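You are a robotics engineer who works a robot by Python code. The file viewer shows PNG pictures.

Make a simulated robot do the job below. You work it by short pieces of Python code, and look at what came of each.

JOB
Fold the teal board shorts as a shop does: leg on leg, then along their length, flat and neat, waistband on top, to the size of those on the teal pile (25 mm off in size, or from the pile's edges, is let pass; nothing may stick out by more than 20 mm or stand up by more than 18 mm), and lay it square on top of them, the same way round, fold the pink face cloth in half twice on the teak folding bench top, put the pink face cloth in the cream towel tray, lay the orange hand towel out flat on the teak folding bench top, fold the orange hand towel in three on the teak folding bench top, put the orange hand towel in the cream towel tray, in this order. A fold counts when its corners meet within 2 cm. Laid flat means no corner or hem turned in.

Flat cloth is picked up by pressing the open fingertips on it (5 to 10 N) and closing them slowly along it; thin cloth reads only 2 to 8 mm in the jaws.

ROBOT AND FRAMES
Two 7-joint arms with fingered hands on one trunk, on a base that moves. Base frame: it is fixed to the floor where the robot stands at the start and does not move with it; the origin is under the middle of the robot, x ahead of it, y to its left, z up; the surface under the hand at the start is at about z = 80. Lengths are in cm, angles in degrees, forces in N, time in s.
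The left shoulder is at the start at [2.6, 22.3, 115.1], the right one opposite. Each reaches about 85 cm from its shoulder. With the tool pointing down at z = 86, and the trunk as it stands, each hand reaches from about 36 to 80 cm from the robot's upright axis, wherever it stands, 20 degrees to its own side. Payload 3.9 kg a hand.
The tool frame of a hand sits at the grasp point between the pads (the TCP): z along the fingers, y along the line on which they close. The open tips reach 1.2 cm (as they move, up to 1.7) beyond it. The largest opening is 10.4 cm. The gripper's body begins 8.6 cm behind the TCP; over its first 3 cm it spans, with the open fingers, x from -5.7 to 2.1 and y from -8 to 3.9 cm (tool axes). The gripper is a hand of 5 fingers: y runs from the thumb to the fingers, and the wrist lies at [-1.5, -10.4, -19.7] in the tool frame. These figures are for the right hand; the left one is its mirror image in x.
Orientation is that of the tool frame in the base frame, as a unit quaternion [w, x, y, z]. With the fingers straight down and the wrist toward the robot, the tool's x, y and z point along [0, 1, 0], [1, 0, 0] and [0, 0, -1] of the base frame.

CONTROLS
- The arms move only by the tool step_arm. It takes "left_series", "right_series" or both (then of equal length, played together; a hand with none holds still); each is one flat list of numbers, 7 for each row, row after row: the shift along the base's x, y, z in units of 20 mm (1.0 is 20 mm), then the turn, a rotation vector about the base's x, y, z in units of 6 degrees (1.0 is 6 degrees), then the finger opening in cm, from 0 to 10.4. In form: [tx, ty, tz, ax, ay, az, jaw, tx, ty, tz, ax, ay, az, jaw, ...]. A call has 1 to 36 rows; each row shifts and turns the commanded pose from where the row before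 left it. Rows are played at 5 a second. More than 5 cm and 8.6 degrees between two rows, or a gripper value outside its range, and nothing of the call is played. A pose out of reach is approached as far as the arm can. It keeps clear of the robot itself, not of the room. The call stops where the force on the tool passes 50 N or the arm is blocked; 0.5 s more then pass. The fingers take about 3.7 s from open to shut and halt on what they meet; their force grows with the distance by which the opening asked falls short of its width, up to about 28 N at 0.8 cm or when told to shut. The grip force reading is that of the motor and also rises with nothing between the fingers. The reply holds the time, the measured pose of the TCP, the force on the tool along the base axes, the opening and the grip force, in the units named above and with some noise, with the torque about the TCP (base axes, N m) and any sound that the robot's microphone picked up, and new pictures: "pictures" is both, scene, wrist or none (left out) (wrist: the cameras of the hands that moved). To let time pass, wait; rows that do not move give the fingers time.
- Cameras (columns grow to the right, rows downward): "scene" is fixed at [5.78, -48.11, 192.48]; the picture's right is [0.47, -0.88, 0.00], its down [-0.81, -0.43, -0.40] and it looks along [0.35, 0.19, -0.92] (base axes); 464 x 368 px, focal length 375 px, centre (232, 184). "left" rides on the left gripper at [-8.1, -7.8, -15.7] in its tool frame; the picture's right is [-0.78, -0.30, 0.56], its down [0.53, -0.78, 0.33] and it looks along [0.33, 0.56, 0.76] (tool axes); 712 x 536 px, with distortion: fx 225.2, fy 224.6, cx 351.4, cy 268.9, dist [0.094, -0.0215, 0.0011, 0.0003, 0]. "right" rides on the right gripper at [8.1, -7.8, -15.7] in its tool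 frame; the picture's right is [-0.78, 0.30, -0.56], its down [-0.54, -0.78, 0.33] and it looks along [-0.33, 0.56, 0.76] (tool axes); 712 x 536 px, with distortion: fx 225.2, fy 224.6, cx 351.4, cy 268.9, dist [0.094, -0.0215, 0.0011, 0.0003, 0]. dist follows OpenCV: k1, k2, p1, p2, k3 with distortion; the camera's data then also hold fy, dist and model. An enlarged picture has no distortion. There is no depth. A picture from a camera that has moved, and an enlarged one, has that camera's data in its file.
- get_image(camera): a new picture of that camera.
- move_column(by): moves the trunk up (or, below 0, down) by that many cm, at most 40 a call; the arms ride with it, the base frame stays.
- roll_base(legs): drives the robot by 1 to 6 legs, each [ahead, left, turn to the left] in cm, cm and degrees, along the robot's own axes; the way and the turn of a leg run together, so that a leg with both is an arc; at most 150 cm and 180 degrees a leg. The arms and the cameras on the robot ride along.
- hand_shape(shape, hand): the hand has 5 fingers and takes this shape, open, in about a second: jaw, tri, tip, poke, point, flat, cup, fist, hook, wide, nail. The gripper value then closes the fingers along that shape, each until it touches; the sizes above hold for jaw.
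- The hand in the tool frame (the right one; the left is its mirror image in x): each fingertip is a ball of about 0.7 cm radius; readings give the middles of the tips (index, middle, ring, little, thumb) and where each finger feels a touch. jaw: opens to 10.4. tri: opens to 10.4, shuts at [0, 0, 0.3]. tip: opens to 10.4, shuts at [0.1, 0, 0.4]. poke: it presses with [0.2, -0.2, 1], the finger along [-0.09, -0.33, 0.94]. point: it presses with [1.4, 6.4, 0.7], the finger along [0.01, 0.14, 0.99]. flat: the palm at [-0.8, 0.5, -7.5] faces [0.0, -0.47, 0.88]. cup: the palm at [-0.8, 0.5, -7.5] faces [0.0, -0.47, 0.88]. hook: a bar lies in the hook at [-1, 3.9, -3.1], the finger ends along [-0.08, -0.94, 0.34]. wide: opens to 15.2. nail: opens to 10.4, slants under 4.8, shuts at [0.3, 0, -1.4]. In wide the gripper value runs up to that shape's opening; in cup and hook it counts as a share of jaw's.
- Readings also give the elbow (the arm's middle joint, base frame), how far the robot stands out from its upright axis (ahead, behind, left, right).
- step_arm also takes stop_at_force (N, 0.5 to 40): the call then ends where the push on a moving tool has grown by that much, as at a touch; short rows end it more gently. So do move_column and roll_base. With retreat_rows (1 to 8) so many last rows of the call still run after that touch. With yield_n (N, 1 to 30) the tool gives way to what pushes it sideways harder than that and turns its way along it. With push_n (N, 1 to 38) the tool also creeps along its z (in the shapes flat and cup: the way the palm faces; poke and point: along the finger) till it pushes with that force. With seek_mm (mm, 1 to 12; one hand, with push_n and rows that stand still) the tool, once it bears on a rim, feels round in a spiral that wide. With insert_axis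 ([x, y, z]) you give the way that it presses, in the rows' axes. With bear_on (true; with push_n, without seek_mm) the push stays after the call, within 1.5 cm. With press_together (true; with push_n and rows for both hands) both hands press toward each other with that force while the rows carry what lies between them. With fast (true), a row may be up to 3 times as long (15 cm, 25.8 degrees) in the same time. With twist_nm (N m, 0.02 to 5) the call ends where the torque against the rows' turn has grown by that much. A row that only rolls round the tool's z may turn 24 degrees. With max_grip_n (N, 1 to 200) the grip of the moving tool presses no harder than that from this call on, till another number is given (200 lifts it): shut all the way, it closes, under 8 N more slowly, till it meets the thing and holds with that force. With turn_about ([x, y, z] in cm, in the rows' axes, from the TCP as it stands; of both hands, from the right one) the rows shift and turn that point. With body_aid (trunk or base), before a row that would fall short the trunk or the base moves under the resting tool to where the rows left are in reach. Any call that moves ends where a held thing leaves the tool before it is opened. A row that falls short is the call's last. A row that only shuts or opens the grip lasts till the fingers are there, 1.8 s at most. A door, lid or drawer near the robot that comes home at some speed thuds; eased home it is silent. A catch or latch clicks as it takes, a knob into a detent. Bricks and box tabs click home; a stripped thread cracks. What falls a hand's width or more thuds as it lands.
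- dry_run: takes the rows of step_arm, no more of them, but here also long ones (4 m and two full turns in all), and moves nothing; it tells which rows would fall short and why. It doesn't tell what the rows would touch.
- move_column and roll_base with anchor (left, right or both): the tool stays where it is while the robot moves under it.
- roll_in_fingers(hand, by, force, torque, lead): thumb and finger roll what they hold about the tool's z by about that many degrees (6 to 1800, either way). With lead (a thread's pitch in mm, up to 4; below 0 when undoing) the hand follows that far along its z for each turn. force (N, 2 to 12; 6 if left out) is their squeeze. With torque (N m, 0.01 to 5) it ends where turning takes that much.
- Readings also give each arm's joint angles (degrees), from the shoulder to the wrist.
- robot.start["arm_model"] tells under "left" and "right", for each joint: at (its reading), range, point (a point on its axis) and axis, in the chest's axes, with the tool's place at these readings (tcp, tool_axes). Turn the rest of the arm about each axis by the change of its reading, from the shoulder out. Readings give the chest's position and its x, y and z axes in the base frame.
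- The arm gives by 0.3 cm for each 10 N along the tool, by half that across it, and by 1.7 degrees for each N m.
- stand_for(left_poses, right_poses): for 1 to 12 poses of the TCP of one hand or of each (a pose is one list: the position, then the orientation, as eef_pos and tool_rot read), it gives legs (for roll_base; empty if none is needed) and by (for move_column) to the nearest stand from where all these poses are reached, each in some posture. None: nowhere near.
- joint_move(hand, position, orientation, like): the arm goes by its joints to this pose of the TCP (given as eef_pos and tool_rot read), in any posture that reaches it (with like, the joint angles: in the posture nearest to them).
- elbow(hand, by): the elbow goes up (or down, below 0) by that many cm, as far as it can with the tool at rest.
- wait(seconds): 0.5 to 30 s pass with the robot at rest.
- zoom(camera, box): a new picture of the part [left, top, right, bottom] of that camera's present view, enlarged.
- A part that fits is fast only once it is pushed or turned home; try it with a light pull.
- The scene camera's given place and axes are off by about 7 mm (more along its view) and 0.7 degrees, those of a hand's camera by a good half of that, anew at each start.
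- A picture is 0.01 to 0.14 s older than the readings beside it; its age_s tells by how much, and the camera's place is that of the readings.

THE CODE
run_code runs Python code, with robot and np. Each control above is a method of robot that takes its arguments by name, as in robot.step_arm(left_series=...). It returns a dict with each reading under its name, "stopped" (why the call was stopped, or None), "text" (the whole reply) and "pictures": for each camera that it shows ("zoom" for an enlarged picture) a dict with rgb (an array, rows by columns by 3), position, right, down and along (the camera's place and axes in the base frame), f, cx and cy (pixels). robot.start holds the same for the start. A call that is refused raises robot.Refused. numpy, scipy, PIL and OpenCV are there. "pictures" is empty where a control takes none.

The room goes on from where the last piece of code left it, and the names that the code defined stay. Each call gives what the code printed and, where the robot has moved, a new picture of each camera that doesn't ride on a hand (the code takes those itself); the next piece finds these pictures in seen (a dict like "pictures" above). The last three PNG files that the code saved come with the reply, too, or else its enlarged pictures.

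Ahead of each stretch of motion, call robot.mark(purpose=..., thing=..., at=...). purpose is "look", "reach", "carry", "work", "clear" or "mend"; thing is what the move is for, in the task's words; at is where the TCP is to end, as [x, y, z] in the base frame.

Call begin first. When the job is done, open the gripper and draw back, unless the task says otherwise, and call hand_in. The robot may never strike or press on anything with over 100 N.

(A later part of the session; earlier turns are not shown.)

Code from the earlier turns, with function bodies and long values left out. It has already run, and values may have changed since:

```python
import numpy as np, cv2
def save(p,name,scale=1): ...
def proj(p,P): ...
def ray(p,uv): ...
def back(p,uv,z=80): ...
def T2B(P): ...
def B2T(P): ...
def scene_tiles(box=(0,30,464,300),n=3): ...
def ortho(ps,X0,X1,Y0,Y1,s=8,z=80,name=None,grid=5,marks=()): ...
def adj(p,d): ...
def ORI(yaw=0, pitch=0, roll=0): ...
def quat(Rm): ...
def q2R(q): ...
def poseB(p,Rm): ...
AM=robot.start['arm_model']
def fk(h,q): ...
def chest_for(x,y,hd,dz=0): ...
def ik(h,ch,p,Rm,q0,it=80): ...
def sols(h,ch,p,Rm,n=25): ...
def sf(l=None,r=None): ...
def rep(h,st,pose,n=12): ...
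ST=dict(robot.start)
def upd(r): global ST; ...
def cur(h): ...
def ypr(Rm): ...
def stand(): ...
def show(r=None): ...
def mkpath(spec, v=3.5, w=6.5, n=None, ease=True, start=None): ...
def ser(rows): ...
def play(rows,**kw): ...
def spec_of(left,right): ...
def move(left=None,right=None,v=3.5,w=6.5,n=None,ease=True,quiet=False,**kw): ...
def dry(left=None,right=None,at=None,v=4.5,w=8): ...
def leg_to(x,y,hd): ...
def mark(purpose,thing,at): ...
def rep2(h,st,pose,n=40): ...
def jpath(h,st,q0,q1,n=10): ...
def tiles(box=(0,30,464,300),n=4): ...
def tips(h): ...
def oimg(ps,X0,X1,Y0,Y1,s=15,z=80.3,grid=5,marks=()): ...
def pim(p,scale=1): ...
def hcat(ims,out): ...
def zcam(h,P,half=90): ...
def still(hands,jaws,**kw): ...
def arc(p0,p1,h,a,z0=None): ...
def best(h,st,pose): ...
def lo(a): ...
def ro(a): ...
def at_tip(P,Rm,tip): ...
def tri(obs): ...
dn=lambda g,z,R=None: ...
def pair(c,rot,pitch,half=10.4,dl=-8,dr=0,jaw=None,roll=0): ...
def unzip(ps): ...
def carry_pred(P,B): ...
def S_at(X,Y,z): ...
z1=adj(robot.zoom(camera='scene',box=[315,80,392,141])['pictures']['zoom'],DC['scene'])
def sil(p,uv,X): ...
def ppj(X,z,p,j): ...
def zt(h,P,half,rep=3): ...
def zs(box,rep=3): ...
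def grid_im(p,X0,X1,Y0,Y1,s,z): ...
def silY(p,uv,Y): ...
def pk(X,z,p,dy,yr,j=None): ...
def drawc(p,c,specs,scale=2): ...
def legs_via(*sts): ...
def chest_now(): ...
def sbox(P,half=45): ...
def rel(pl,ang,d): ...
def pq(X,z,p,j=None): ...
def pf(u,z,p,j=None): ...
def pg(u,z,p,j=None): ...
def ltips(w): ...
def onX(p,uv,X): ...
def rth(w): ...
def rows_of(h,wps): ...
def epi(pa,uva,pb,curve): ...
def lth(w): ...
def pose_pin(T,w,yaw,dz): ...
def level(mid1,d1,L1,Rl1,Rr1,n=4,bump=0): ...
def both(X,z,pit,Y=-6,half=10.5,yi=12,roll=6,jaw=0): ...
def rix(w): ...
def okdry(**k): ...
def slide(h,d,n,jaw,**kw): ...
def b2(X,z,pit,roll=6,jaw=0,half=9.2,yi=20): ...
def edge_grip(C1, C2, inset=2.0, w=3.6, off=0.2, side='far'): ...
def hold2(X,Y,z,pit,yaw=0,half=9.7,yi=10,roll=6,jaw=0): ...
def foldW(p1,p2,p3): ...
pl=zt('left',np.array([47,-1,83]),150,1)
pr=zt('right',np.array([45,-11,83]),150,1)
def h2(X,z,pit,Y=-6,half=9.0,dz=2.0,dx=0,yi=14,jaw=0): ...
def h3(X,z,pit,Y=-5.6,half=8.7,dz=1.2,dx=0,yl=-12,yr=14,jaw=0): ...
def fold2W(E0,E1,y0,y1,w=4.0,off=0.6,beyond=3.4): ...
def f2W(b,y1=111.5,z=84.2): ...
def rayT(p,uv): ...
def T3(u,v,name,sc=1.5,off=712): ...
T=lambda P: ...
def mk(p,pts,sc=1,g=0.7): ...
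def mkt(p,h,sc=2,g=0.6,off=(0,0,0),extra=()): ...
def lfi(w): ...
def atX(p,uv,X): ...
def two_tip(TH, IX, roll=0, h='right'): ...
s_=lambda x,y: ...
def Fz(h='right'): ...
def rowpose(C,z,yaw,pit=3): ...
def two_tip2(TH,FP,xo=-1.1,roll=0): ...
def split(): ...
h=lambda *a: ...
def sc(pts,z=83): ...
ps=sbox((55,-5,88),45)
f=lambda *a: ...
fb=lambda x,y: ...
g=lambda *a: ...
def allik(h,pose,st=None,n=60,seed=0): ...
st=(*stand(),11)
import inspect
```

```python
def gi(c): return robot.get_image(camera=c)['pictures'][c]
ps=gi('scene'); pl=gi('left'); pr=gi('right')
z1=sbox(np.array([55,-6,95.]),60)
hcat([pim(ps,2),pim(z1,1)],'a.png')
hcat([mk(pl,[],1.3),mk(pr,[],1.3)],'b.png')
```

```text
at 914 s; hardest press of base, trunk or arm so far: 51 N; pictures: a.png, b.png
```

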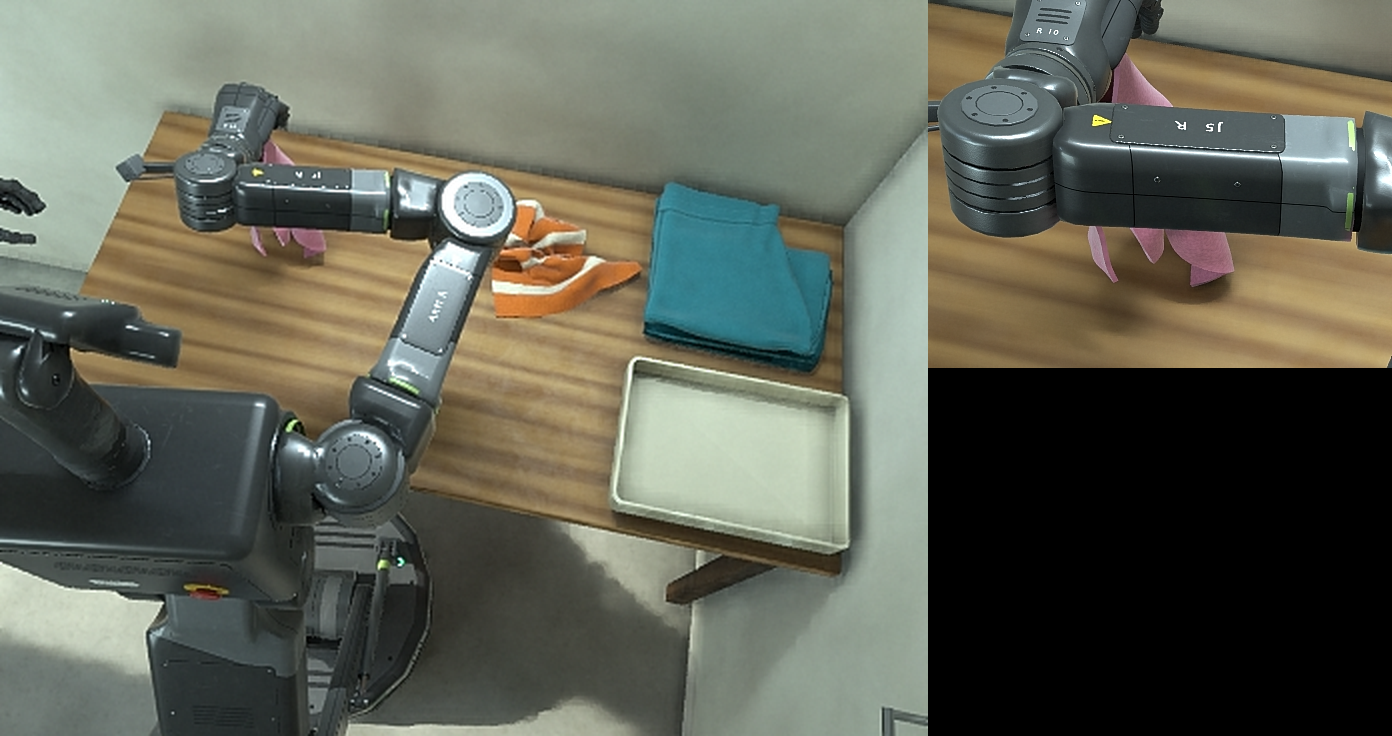

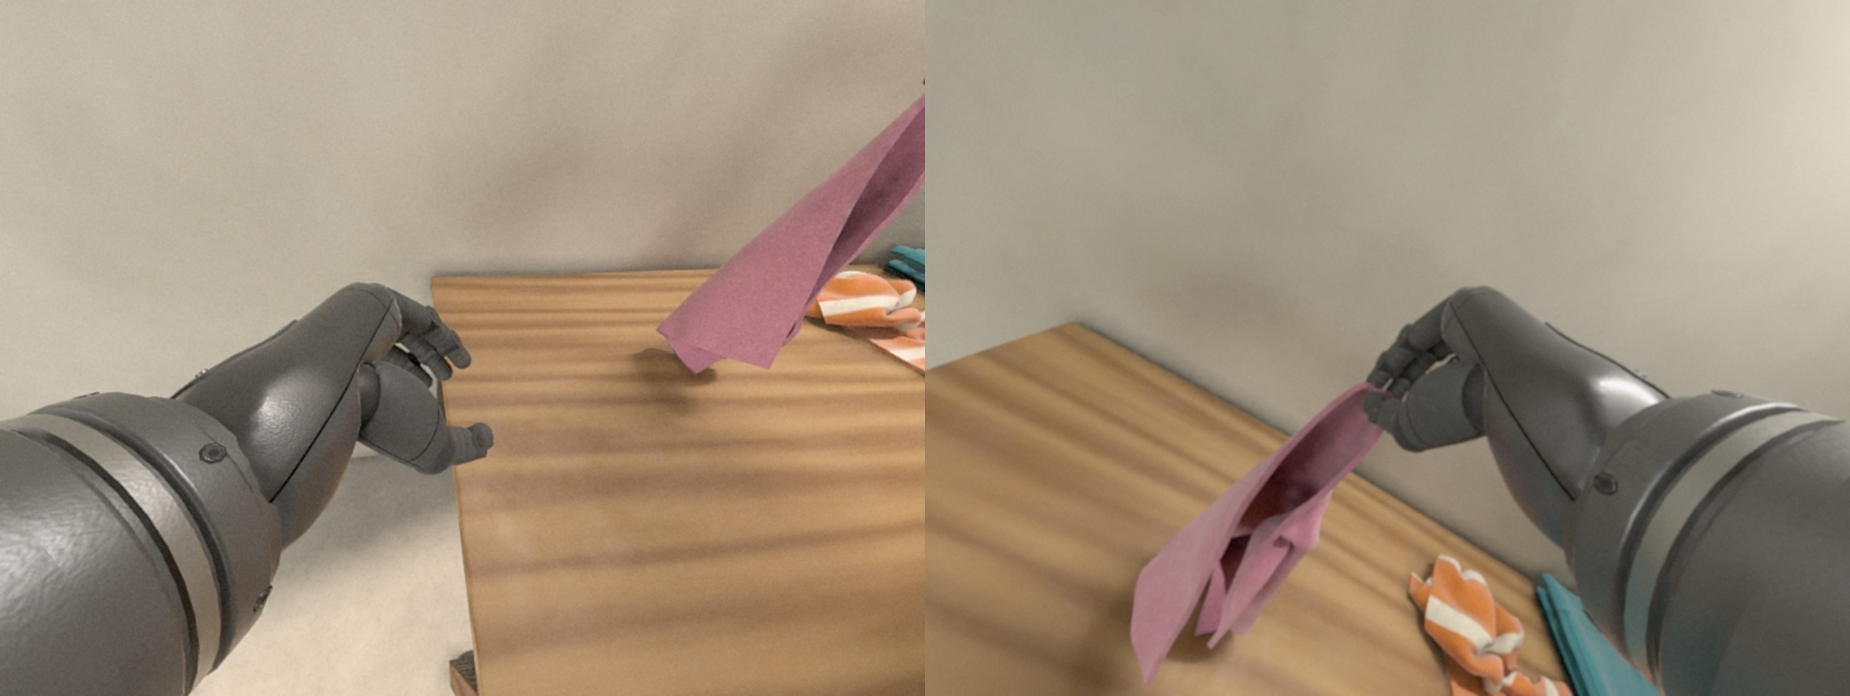

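```python
mark('mend','pink face cloth: present its free corner to the left hand',(64,-12,115))
r=upd(robot.move_column(by=11)); show(r)
for yaw,pit,z in ((-40,25,115),(-36,25,115),(-40,22,115),(-40,25,114)):
    print(yaw,pit,z,okdry(right=[((64,-12,z),ORI(yaw,pit,2),0)]))
```

```text
stopped: None
t 916.1 stand [  5.42 -11.3    8.4 ] chest z 126.87
left [ 44.1   30.13 106.91] ypr [ 10.    4.9 -42.2] w 3.78 gf 0.1 F [0.1 0.1 0.3] elb [  1.  44. 126.] q [ 14  89 -26 105 127 -29   2]
right [ 56.97  -4.94 121.97] ypr [ 5.2 31.9  2.1] w 0.64 gf 11.0 F [ 1.   0.7 -0.1] elb [ 40. -33. 114.] q [  65   10  -51  114    2 -105   55]
-40 25 115 True
-36 25 115 True
-40 22 115 True
-40 25 114 True
at 916 s; hardest press of base, trunk or arm so far: 51 N; pictures: scene
```

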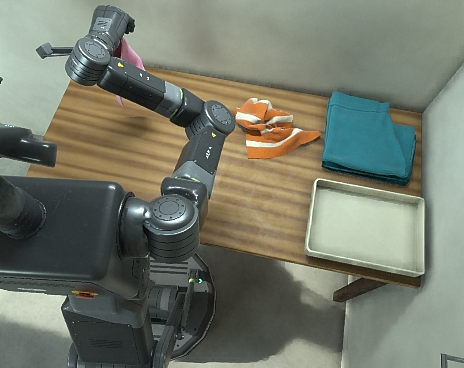

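```python
r=move(right=[((64,-12,115),ORI(-40,25,2),0)],v=2.5,w=5)
Pc=np.array([60.,-6,96])
pl=zt('left',Pc,70,2); pr=zt('right',Pc,110,2); z1=sbox(Pc,50)
hcat([mk(pl,[],1),mk(pr,[],1),mk(z1,[],1)],'a.png')
```

```text
stopped: None
t 922.4 stand [  5.42 -11.3    8.4 ] chest z 126.88
left [ 44.09  30.13 107.  ] ypr [  9.9   4.9 -42.1] w 3.78 gf 0.1 F [ 0.1 -0.2  0.2] elb [  1.  44. 126.] q [ 14  90 -26 105 127 -29   3]
right [ 64.01 -12.07 115.15] ypr [-40.1  25.    1.7] w 0.7 gf 10.8 F [ 0.6  0.9 -0.1] elb [ 37. -24. 111.] q [  57   -8  -38   83  -36 -115   59]
at 924 s; hardest press of base, trunk or arm so far: 51 N; pictures: scene, a.png
```

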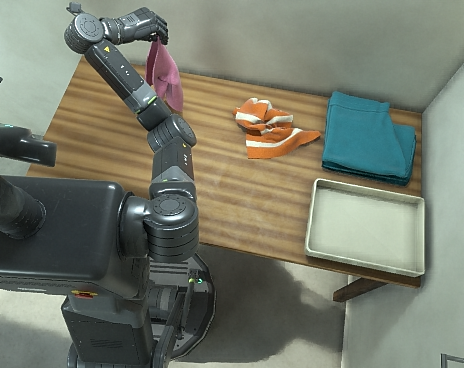

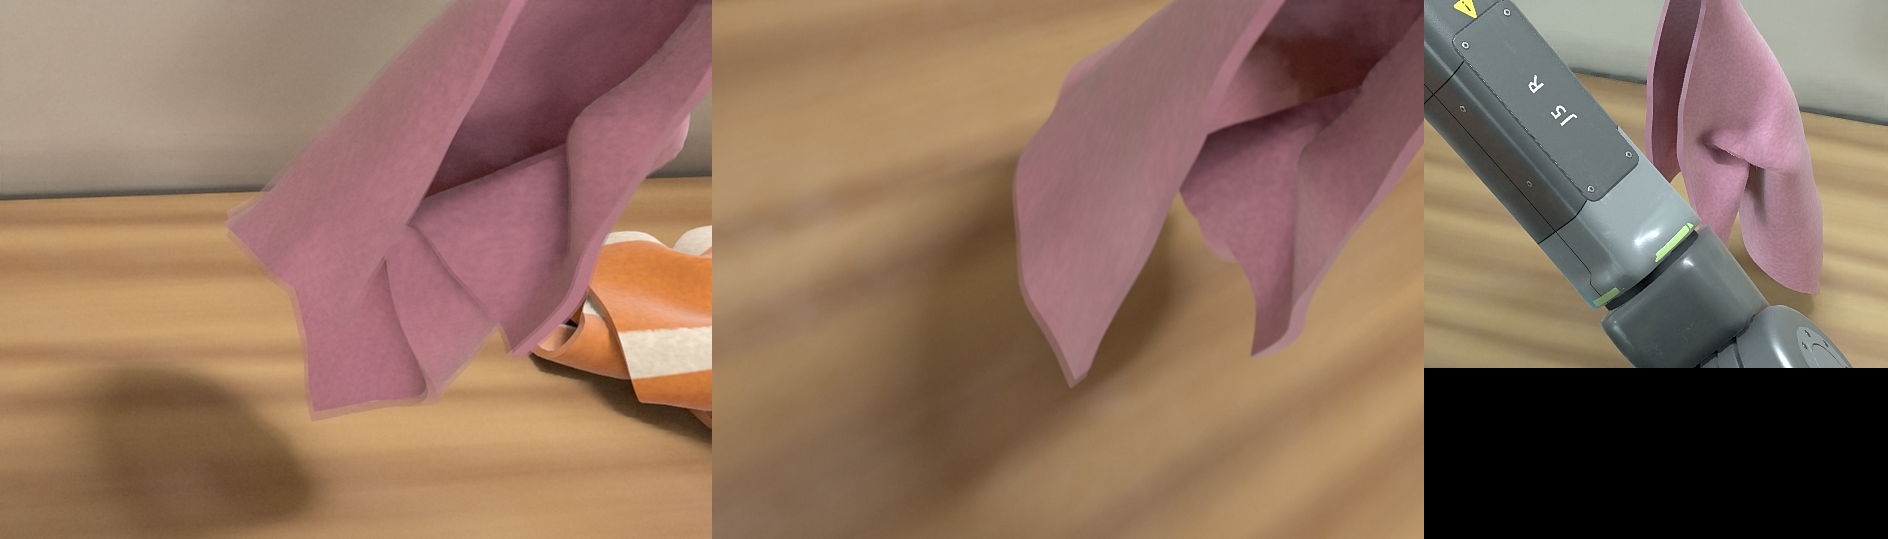

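```python
Pc=np.array([60.,-6,95])
pl=zt('left',Pc,60,2); pr=zt('right',Pc,100,2); z1=sbox(Pc,50)
hcat([mk(pl,[],1),mk(pr,[],1),mk(z1,[],1)],'a.png')
```

```text
at 925 s; hardest press of base, trunk or arm so far: 51 N; pictures: a.png
```

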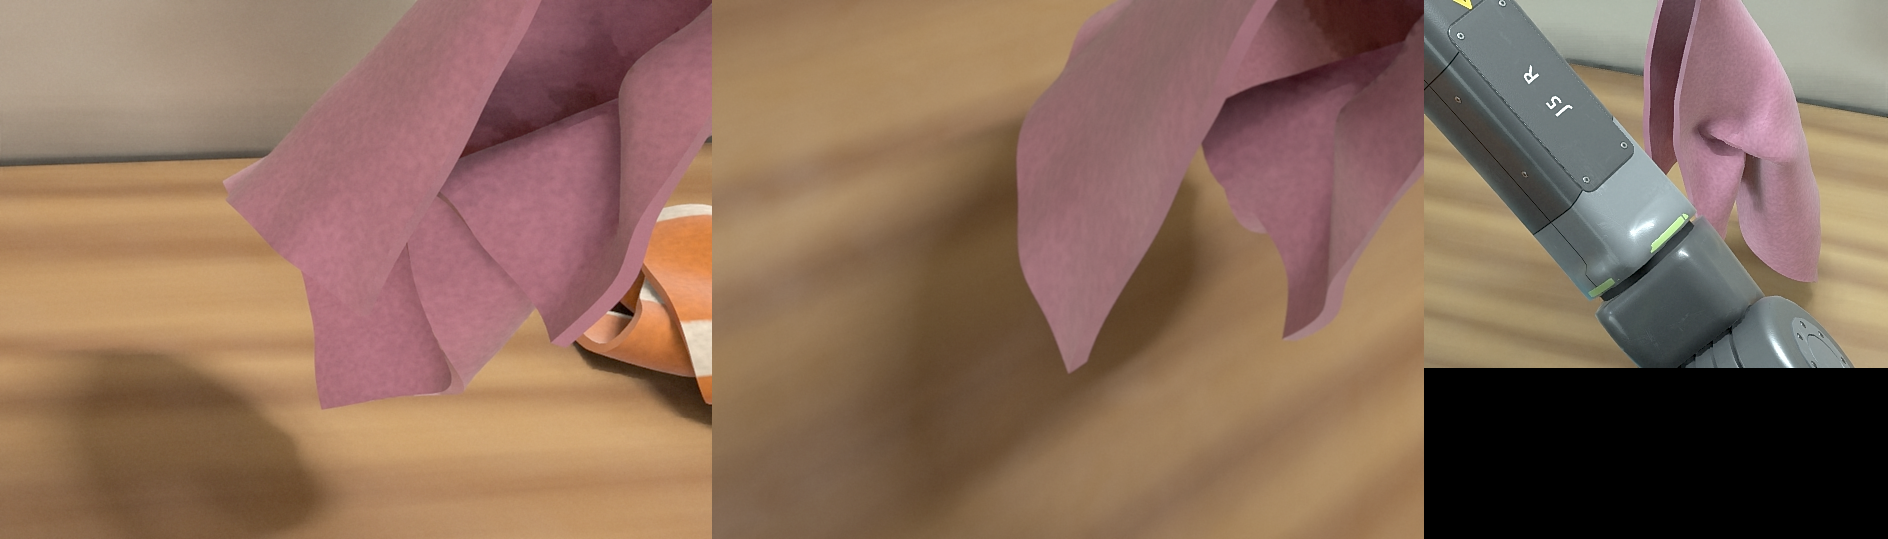

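```python
AR,e=tri([(pl,(362,318)),(pr,(364,368))]); print(AR,e)
BL,e=tri([(pl,(555,343)),(pr,(575,336))]); print(BL,e)
# edge A points: from right cam silhouette / left cam
print(tri([(pl,(227,195)),(pr,(305,165))]))
print(tri([(pl,(300,268)),(pr,(308,270))]))
print(tri([(pl,(460,158)),(pr,(490,143))]))
for yaw in (60,70,80):
  for P in ((52,-2,96),(60,-6,95)):
    print(yaw,P,allik('left',(np.array(P,float),ORI(yaw,-3,-70)),st=(5.42,-11.3,8.4,11),n=30)[:3])
```

```text
[59.59 -6.7  93.06] [3.5, 3.5]
[ 57.49 -11.64  93.83] [4.1, 3.3]
(array([65.32, -5.87, 92.99]), [16.5, 18.3])
(array([62.23, -6.02, 92.9 ]), [4.6, 5.1])
(array([62.74, -9.42, 97.14]), [2.2, 2.1])
60 (52, -2, 96) [(29, [4, 9, -41, 115, -44, -57, 131], [7.0, 15.0, 94.0]), (25, [17, 20, -56, 115, 139, 69, -35], [12.0, 22.0, 96.0]), (25, [-2, 2, -34, 115, -44, -50, 122], [4.0, 11.0, 93.0])]
60 (60, -6, 95) [(25, [18, 2, -44, 97, -43, -56, 136], [15.0, 12.0, 95.0]), (24, [17, 1, -42, 97, -44, -55, 135], [14.0, 12.0, 95.0]), (23, [26, 9, -56, 97, 141, 64, -33], [18.0, 17.0, 96.0])]
70 (52, -2, 96) [(32, [16, 13, -57, 112, 132, 78, -32], [13.0, 18.0, 95.0]), (31, [19, 15, -60, 112, 133, 81, -30], [14.0, 19.0, 95.0]), (31, [18, 14, -59, 112, 133, 80, -31], [13.0, 19.0, 95.0])]
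70 (60, -6, 95) [(27, [30, 5, -60, 92, 137, 76, -26], [20.0, 15.0, 97.0]), (26, [27, 3, -57, 92, 134, 74, -29], [19.0, 14.0, 96.0]), (25, [25, 2, -55, 92, 133, 73, -30], [18.0, 13.0, 96.0])]
80 (52, -2, 96) [(28, [17, 6, -58, 106, 125, 87, -30], [13.0, 14.0, 94.0]), (28, [14, 5, -55, 106, 123, 84, -32], [12.0, 13.0, 94.0]), (26, [11, 3, -52, 106, 121, 81, -33], [11.0, 12.0, 94.0])]
80 (60, -6, 95) [(19, [27, -4, -56, 86, 128, 82, -25], [19.0, 10.0, 97.0]), (19, [26, -4, -55, 86, 127, 81, -26], [19.0, 9.0, 96.0]), (19, [26, -4, -55, 86, 127, 81, -26], [19.0, 9.0, 96.0])]
at 925 s; hardest press of base, trunk or arm so far: 51 N; pictures: none, as the robot has not moved
```

```python
print(np.array(AM['left']['range']).T)
st=(5.42,-11.3,8.4,11)
poses={'pre':((53,-3.5,97.5),ORI(72,-3,-68)),'pinch':((61.6,-6.3,94.7),ORI(76,-3,-70)),'mid':((55,6,104),ORI(35,10,-50)),'spread':((48,10,108),ORI(-10,15,-15)),'lay':((66,10,83),ORI(-10,15,-6)),'near':((42,10,84),ORI(-10,10,-6))}
for k,(P,Rm) in poses.items():
    o=allik('left',(np.array(P,float),Rm),st=st,n=50)
    a=[x for x in o if x[1][5]>0]; b=[x for x in o if x[1][5]<=0]
    print(k,'A',a[:1],'B',b[:1])
```

```text
[[ -66.  -23. -147.    2. -164. -115. -172.]
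 [ 170.  147.  147.  144.  164.  115.  172.]]
pre A [(31, [20, 9, -58, 110, 133, 84, -36], [15.0, 16.0, 95.0])] B [(28, [14, 5, -51, 110, -51, -78, 139], [12.0, 13.0, 94.0])]
pinch A [(25, [36, 2, -65, 85, 139, 83, -19], [23.0, 13.0, 99.0])] B [(17, [24, -6, -49, 85, -54, -72, 151], [18.0, 8.0, 96.0])]
mid A [] B [(20, [41, 46, -55, 124, 6, -60, 113], [17.0, 36.0, 108.0])]
spread A [(14, [99, 66, -102, 130, -132, 40, -112], [16.0, 42.0, 127.0])] B [(14, [88, 67, -90, 130, 50, -44, 64], [15.0, 43.0, 125.0])]
lay A [(16, [58, 31, -79, 70, -148, 24, -133], [27.0, 30.0, 109.0])] B [(54, [59, 31, -81, 70, 31, -24, 49], [27.0, 30.0, 110.0])]
near A [(3, [-2, 34, -24, 121, -161, 53, -159], [2.0, 29.0, 98.0])] B [(23, [45, 58, -86, 121, 1, -44, 78], [14.0, 40.0, 112.0])]
at 925 s; hardest press of base, trunk or arm so far: 51 N; pictures: none, as the robot has not moved
```

```python
P1=np.array([50,4,99.]); R1=ORI(62,-2,-64)
o=[x for x in allik('left',(P1,R1),st=st,n=50) if x[1][5]<=0]; print(o[:3])
```

```text
[(17, [33, 36, -69, 127, -25, -85, 151], [17.0, 31.0, 102.0]), (17, [10, 22, -43, 127, -31, -72, 128], [9.0, 23.0, 96.0]), (17, [-2, 5, -27, 127, -32, -60, 107], [3.0, 13.0, 93.0])]
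at 925 s; hardest press of base, trunk or arm so far: 51 N; pictures: none, as the robot has not moved
```

```python
def jpath(h,q0,q1,st,n=9):
    c,C=chest_for(*st)
    for s in np.linspace(0,1,n):
        q=np.array(q0)*(1-s)+np.array(q1)*s; tp,Rt,pts,ax=fk(h,q)
        cam=tp+Rt@np.array([-8.1 if h=='left' else 8.1,-7.8,-15.7])
        print(round(s,2),(C@tp+c).round(0),'elb',(C@pts[3]+c).round(0),'wr',(C@pts[5]+c).round(0),'cam',(C@cam+c).round(0))
jpath('left',ST['left_joint angles'],[10,22,-43,127,-31,-72,128],st)
```

```text
0.0 [ 45.  30. 104.] elb [  2.  44. 125.] wr [ 31.  42. 117.] cam [ 36.  33. 121.]
0.12 [42. 26. 97.] elb [  3.  44. 120.] wr [ 32.  38. 112.] cam [ 36.  29. 115.]
0.25 [41. 21. 92.] elb [  4.  42. 116.] wr [ 32.  34. 109.] cam [ 37.  24. 111.]
0.38 [40. 17. 88.] elb [  5.  41. 111.] wr [ 32.  29. 106.] cam [ 37.  19. 107.]
0.5 [41. 14. 86.] elb [  6.  38. 107.] wr [ 32.  23. 104.] cam [ 38.  15. 105.]
0.62 [43. 10. 86.] elb [  7.  35. 103.] wr [ 32.  18. 103.] cam [ 39.  10. 104.]
0.75 [46.  7. 88.] elb [  7.  31. 100.] wr [ 31.  13. 103.] cam [ 39.   6. 106.]
0.88 [48.  5. 92.] elb [ 8. 27. 98.] wr [ 30.   8. 105.] cam [ 39.   4. 109.]
1.0 [50.  4. 99.] elb [ 9. 23. 96.] wr [ 29.   3. 107.] cam [ 37.   2. 113.]
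at 925 s; hardest press of base, trunk or arm so far: 51 N; pictures: none, as the robot has not moved
```

```python
mark('reach','pink face cloth: free corner',(61.6,-6.3,94.7))
P1=np.array([51,1,98.5]); R1=ORI(66,-2,-66)
pb=poseB(P1,R1)
try:
    r=upd(robot.joint_move(hand='left',position=pb[:3],orientation=pb[3:],like=[14,14,-48,120,-40,-75,135])); show(r)
except robot.Refused as e: print('refused',e)
pl=zt('left',Pc,110,2); pr=zt('right',Pc,130,2)
hcat([mkt(pl,'left',1.3,extra=[(AR,'red')]),mkt(pr,'left',1.3,extra=[(AR,'red')])],'a.png')
```

```text
stopped: None
t 929.8 stand [  5.42 -11.3    8.4 ] chest z 126.8
left [50.98  0.99 98.44] ypr [ 65.9  -1.9 -66. ] w 3.81 gf 0.2 F [-0.2 -0.1  0.3] elb [ 18.  27. 103.] q [ 34  28 -74 118 -28 -88 157]
right [ 63.97 -12.08 115.1 ] ypr [-40.1  25.    1.7] w 0.7 gf 10.4 F [ 0.9  0.5 -0.2] elb [ 37. -24. 111.] q [  57   -8  -38   83  -37 -116   59]
at 930 s; hardest press of base, trunk or arm so far: 51 N; pictures: scene, a.png
```

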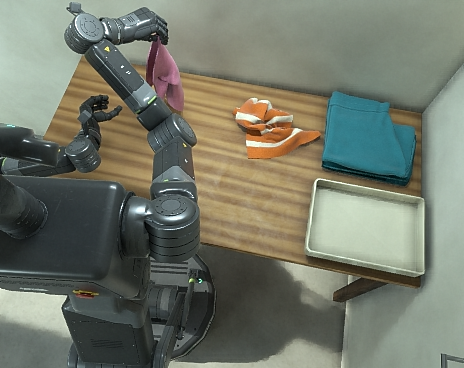

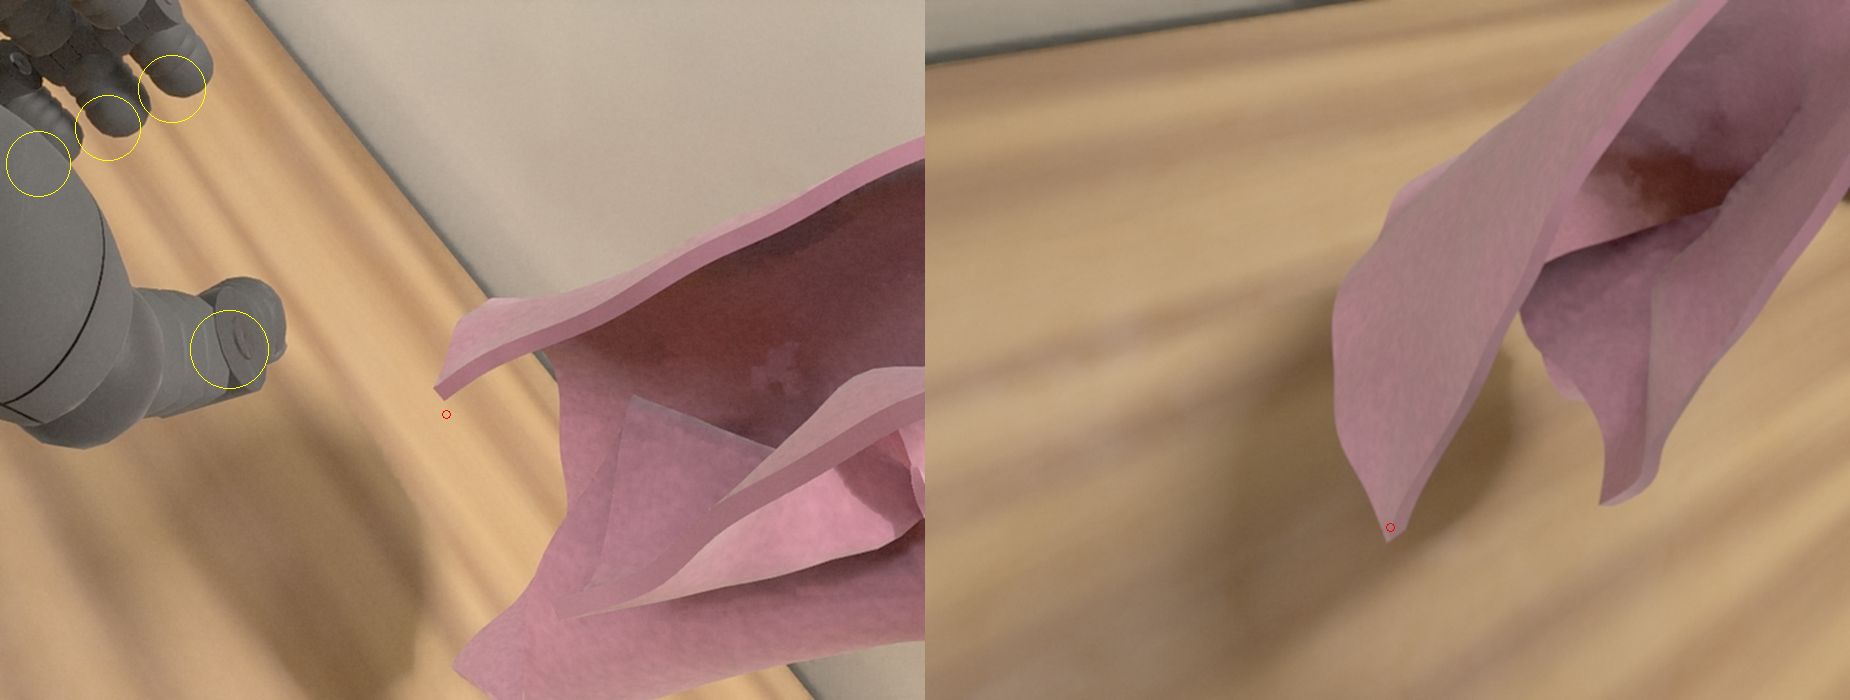

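```python
s=1.3
AR2,e=tri([(pl,np.array((440,394))/s),(pr,np.array((470,535))/s)]); print(AR2,e)
Rc=np.array([(470,535),(495,485),(545,400),(590,305),(630,240),(670,165),(770,20)])/s
for uv in ((490,358),(545,338),(620,298),(700,258)):
    print(epi(pl,np.array(uv)/s,pr,Rc))
Ac=np.array([(462,540),(440,490),(412,440),(408,330),(420,280),(455,245)])/s
for uv in ((447,350),(457,322),(490,298)):
    print('A',epi(pl,np.array(uv)/s,pr,Ac))
print(tips('left'))
```

```text
[59.34 -6.35 93.62] [8.0, 10.4]
(array([59.28, -5.97, 95.7 ]), [1.9, 2.6], array([362., 412.]))
(array([59.84, -6.25, 96.99]), [0.1, 0.2], array([379., 377.]))
(array([60.37, -6.38, 99.03]), [0.3, 0.2], array([401., 339.]))
(array([ 61.03,  -6.61, 100.94]), [0.2, 0.3], array([427., 292.]))
A (array([62.2 , -5.9 , 92.36]), [3.5, 4.9], array([317., 338.]))
A (array([62.06, -5.48, 93.46]), [7.4, 10.4], array([317., 338.]))
A (array([61.88, -5.23, 95.  ]), [3.6, 5.1], array([317., 338.]))
[[52.67  3.13 98.75]
 [52.01  3.43 97.17]
 [51.02  3.79 95.79]
 [49.58  4.78 94.88]
 [50.07 -1.65 98.38]]
at 930 s; hardest press of base, trunk or arm so far: 51 N; pictures: none, as the robot has not moved
```

```python
wp=[((56,-5.2,96.6),ORI(72,-3,-70),3.8),((61.3,-5.7,95.3),ORI(74,-3,-72),3.8)]
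if okdry(left=wp):
    r=move(left=wp,v=1.8,w=4,max_grip_n=1)
    Pc=np.array([61,-6,95.])
    pl=zt('left',Pc,100,2); pr=zt('right',Pc,100,2)
    hcat([mkt(pl,'left',1.3,extra=[(AR,'red')]),mkt(pr,'left',1.3,extra=[(AR,'red')])],'a.png')
```

```text
stopped: None
t 932.3 stand [  5.42 -11.3    8.4 ] chest z 126.86
left [61.39 -5.71 95.35] ypr [ 74.1  -2.9 -72. ] w 3.65 gf 0.1 F [-0.2  0.1  0. ] elb [ 22.  14. 100.] q [ 33   4 -65  83 -41 -79 163]
right [ 63.97 -12.17 115.1 ] ypr [-40.1  25.    1.7] w 0.7 gf 11.0 F [0.9 0.4 0. ] elb [ 37. -24. 111.] q [  57   -8  -39   83  -37 -116   59]
at 933 s; hardest press of base, trunk or arm so far: 51 N; pictures: scene, a.png
```

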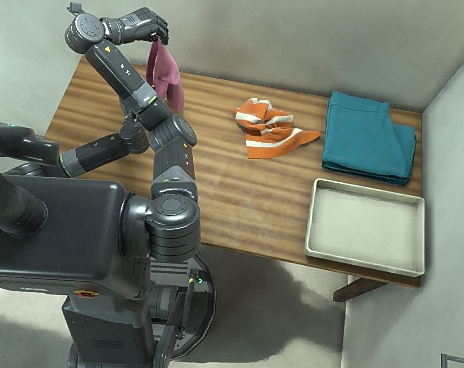

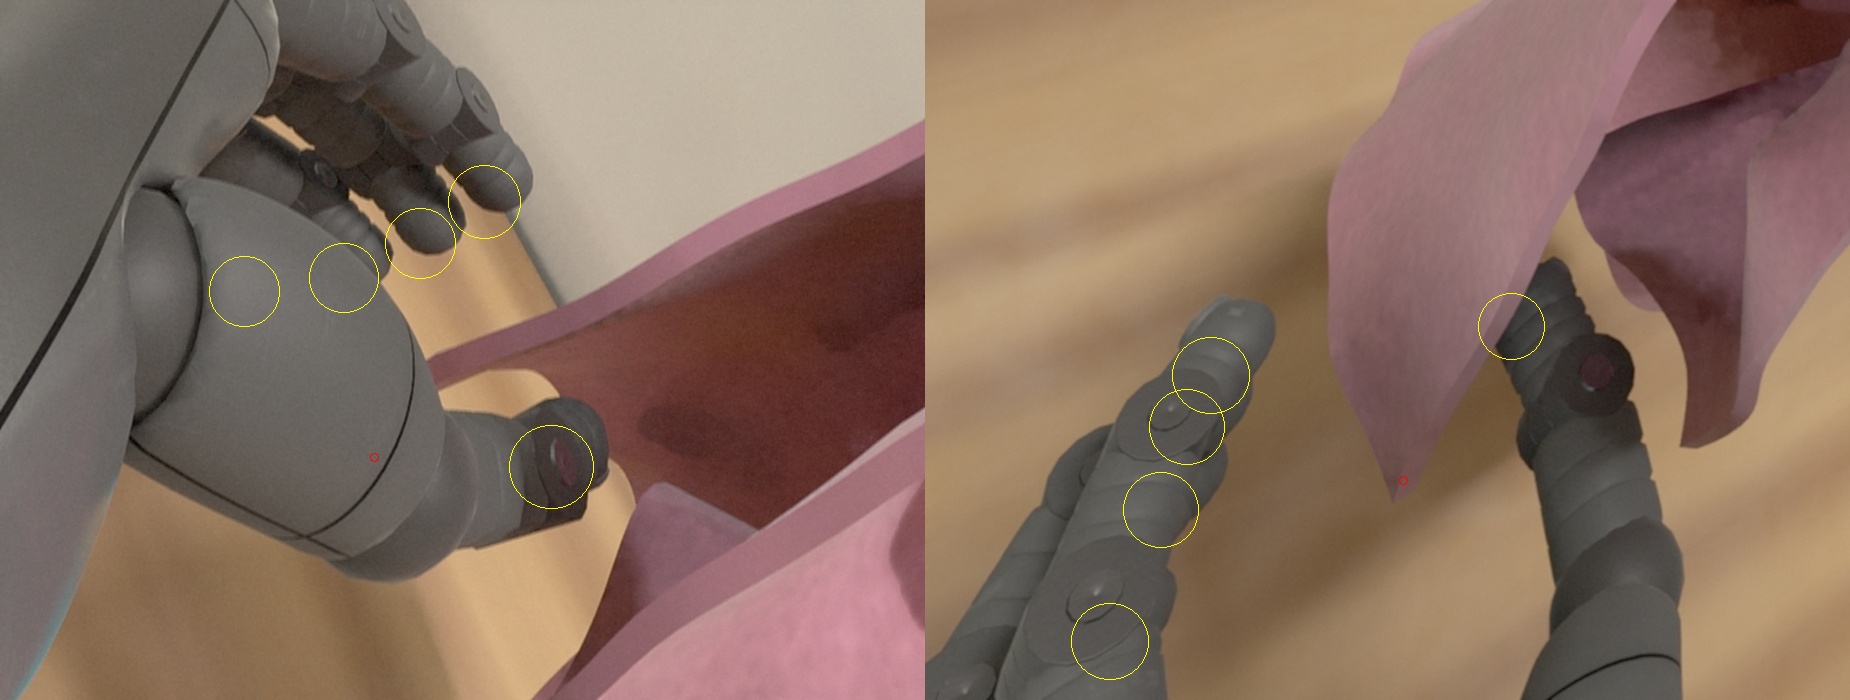

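```python
r=still(['left'],[2.5,1.2,0,0,0],max_grip_n=10); show(r)
pl=zt('left',Pc,100,2); pr=zt('right',Pc,100,2)
hcat([mk(pl,[],1.3),mk(pr,[],1.3)],'a.png')
```

```text
stopped: None
t 935.3 stand [  5.42 -11.3    8.4 ] chest z 126.86
left [61.34 -5.75 95.33] ypr [ 74.1  -2.9 -72. ] w 0.0 gf 9.6 F [-0.1  0.   0. ] elb [ 22.  14. 100.] q [ 33   4 -65  83 -41 -79 163]
right [ 63.99 -12.16 115.09] ypr [-40.1  25.    1.7] w 0.7 gf 10.8 F [ 0.8  0.3 -0.1] elb [ 37. -24. 111.] q [  57   -8  -39   83  -37 -116   59]
at 936 s; hardest press of base, trunk or arm so far: 51 N; pictures: scene, a.png
```

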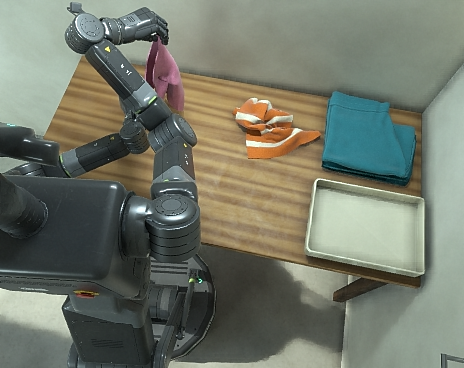

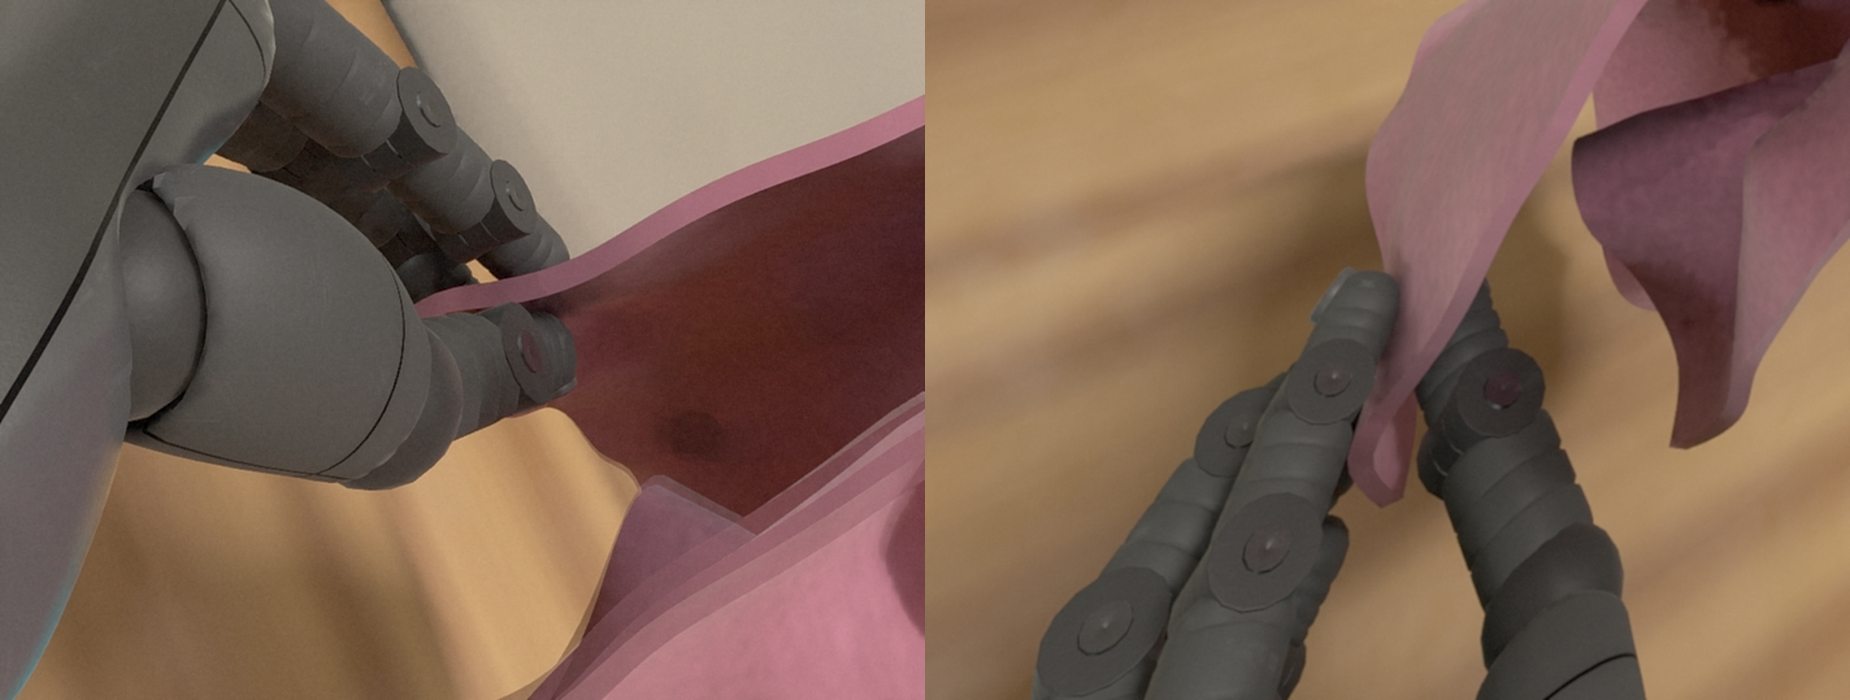

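```python
mark('mend','pink face cloth: spread it between both hands',(50,7.5,109))
L_=[((58,0,98),ORI(52,0,-62),0),((53.5,5.5,103),ORI(22,8,-40),0),((50,7.5,109),ORI(-6,12,-12),0)]
R_=[((61,-12.5,113.5),ORI(-20,24,14),0),((55.5,-13,111),ORI(-5,19,26),0),((50,-13,109),ORI(4,13,34),0)]
rows=mkpath(spec_of(L_,R_),2.5,6,None,True)
pl_=cur('left')[0]+np.cumsum(B2T(rows['left'][:,:3]*2),0); pr_=cur('right')[0]+np.cumsum(B2T(rows['right'][:,:3]*2),0)
print(np.linalg.norm(pl_-pr_,axis=1).round(1))
print(okdry(left=L_,right=R_))
```

```text
[20.8 20.7 20.5 20.3 20.2 20.1 20.1 20.1 20.1 20.2 20.3 20.3 20.2 20.2 20.3 20.3 20.4 20.5 20.5]
True
at 936 s; hardest press of base, trunk or arm so far: 51 N; pictures: scene
```

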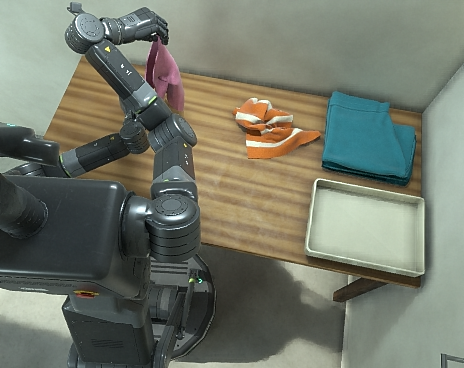

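```python
r=move(left=L_,right=R_,v=2.5,w=6)
pl=gi('left'); pr=gi('right'); z1=sbox(np.array([50,-3,97.]),55)
hcat([mk(pl,[],1),mk(pr,[],1),mk(z1,[],1)],'a.png')
```

```text
stopped: None
t 940.2 stand [  5.42 -11.3    8.4 ] chest z 126.91
left [ 49.91   7.5  109.  ] ypr [ -5.9  11.7 -12. ] w 0.0 gf 9.9 F [-0.  -0.4 -0.3] elb [ 19.  39. 123.] q [ 79  55 -80 124  49 -58  66]
right [ 49.97 -12.98 109.07] ypr [ 3.9 13.  34.2] w 0.7 gf 11.2 F [1.1 1.  0. ] elb [ 25. -42.  99.] q [ 23  21 -19 133  26 -84  53]
at 941 s; hardest press of base, trunk or arm so far: 51 N; pictures: scene, a.png
```

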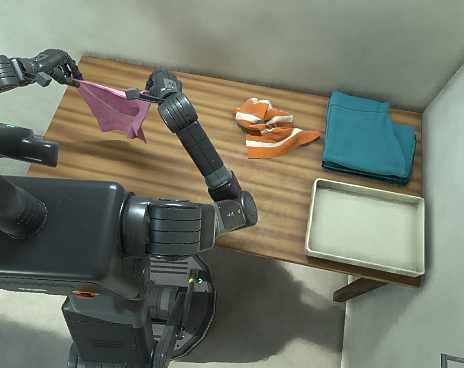

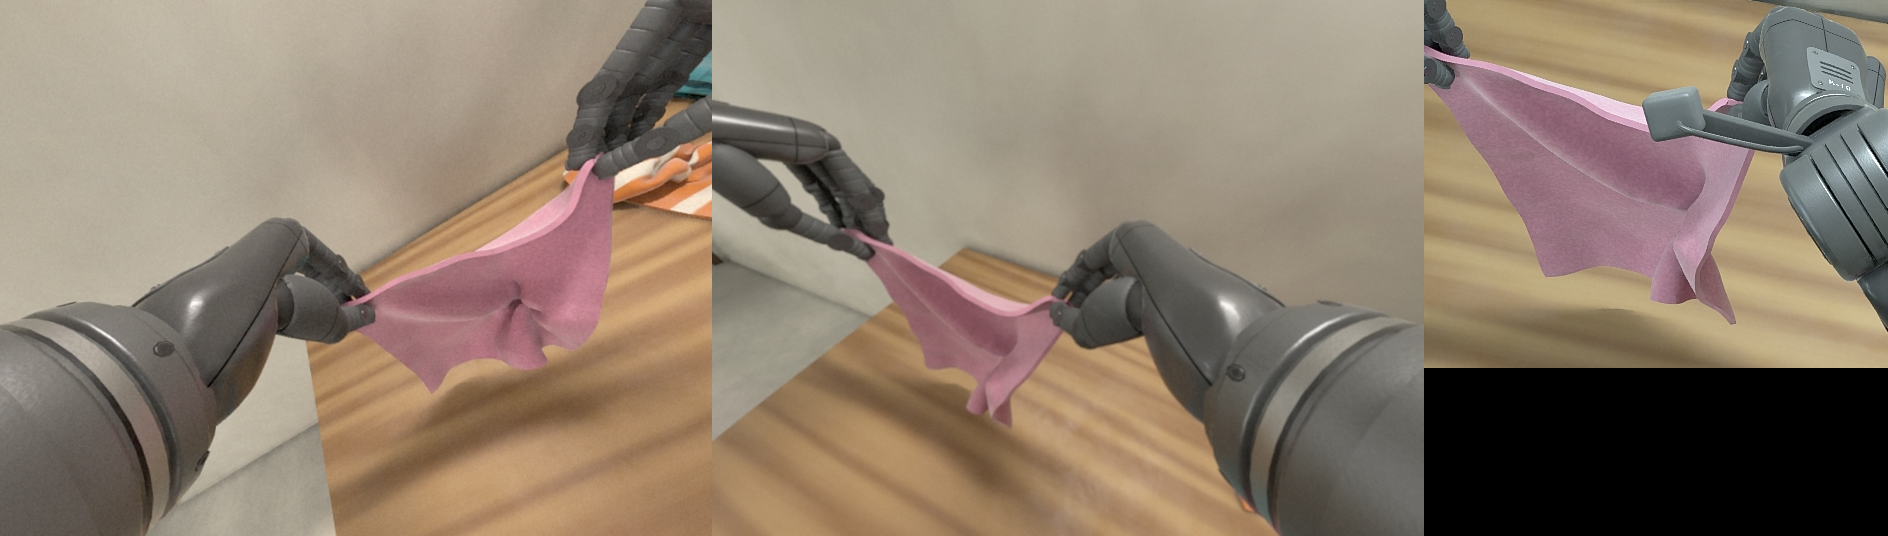

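```python
Pc=np.array([50,-5,97.])
pl=zt('left',Pc,95,3); pr=zt('right',Pc,95,3)
hcat([mk(pl,[],1.3,0.6),mk(pr,[],1.3,0.6)],'a.png')
```

```text
at 942 s; hardest press of base, trunk or arm so far: 51 N; pictures: a.png
```

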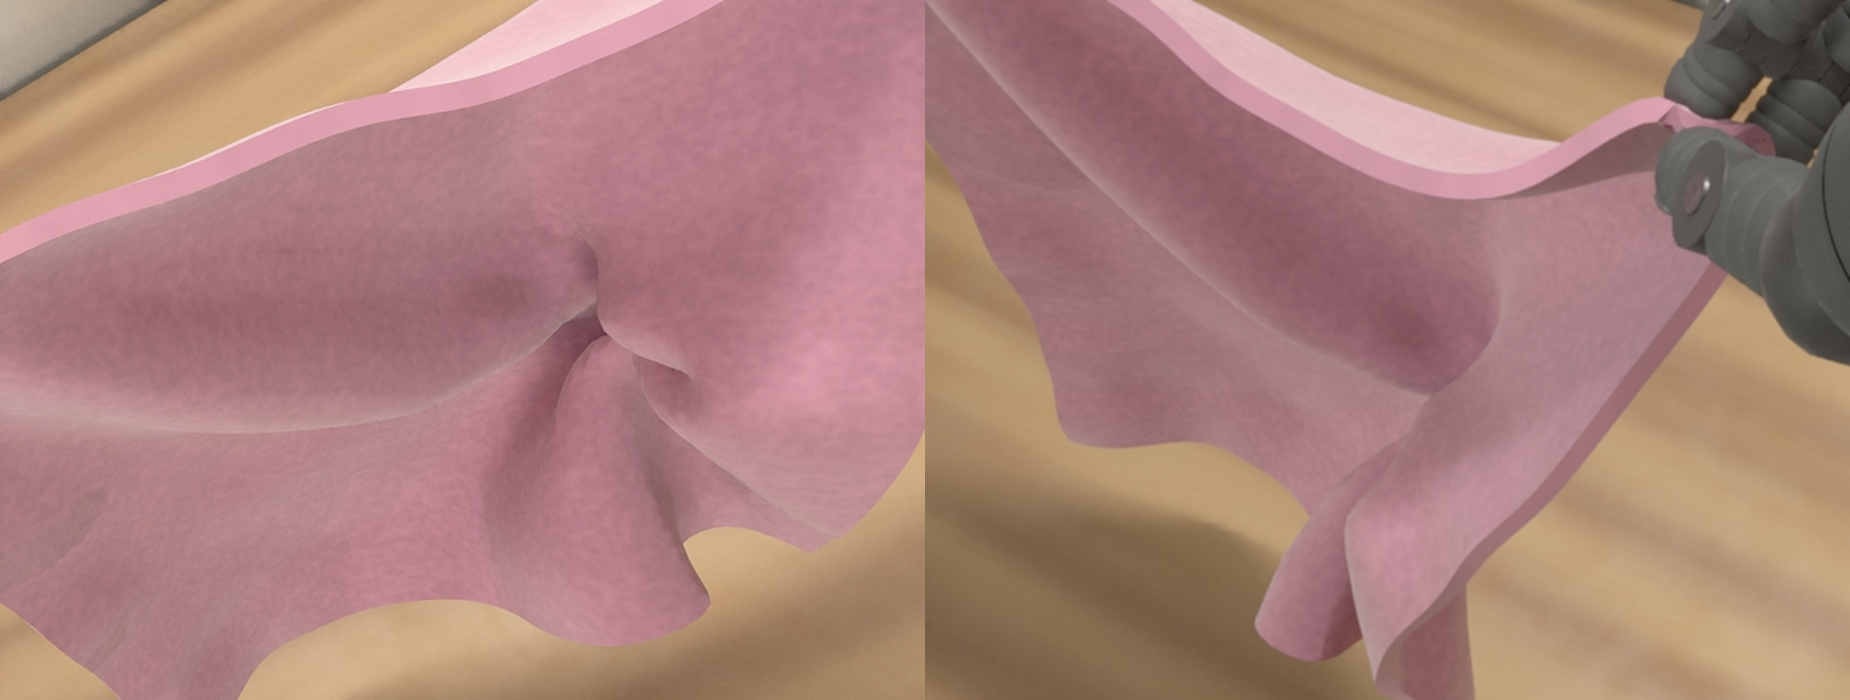

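```python
print(epi(pl,np.array((598,322))/s,pr,np.array([(575,300),(560,360),(510,400),(480,440)])/s))
print('BL',epi(pl,np.array((815,550))/s,pr,np.array([(455,680),(500,700),(550,700),(560,760)])/s))
pl2=zt('left',np.array([50,-3,92.]),150,2); pr2=zt('right',np.array([50,-3,92.]),150,2)
z1=sbox(np.array([50,-5,94.]),40)
hcat([mk(pl2,[],1,0.6),mk(pr2,[],1,0.6),mk(z1,[],1,0.6)],'a.png')
```

```text
(array([49.2 , -6.95, 97.29]), [0.1, 0.3], array([386., 316.]))
BL (array([ 45.4 , -10.05,  88.02]), [0.4, 0.6], array([429., 572.]))
at 942 s; hardest press of base, trunk or arm so far: 51 N; pictures: a.png
```

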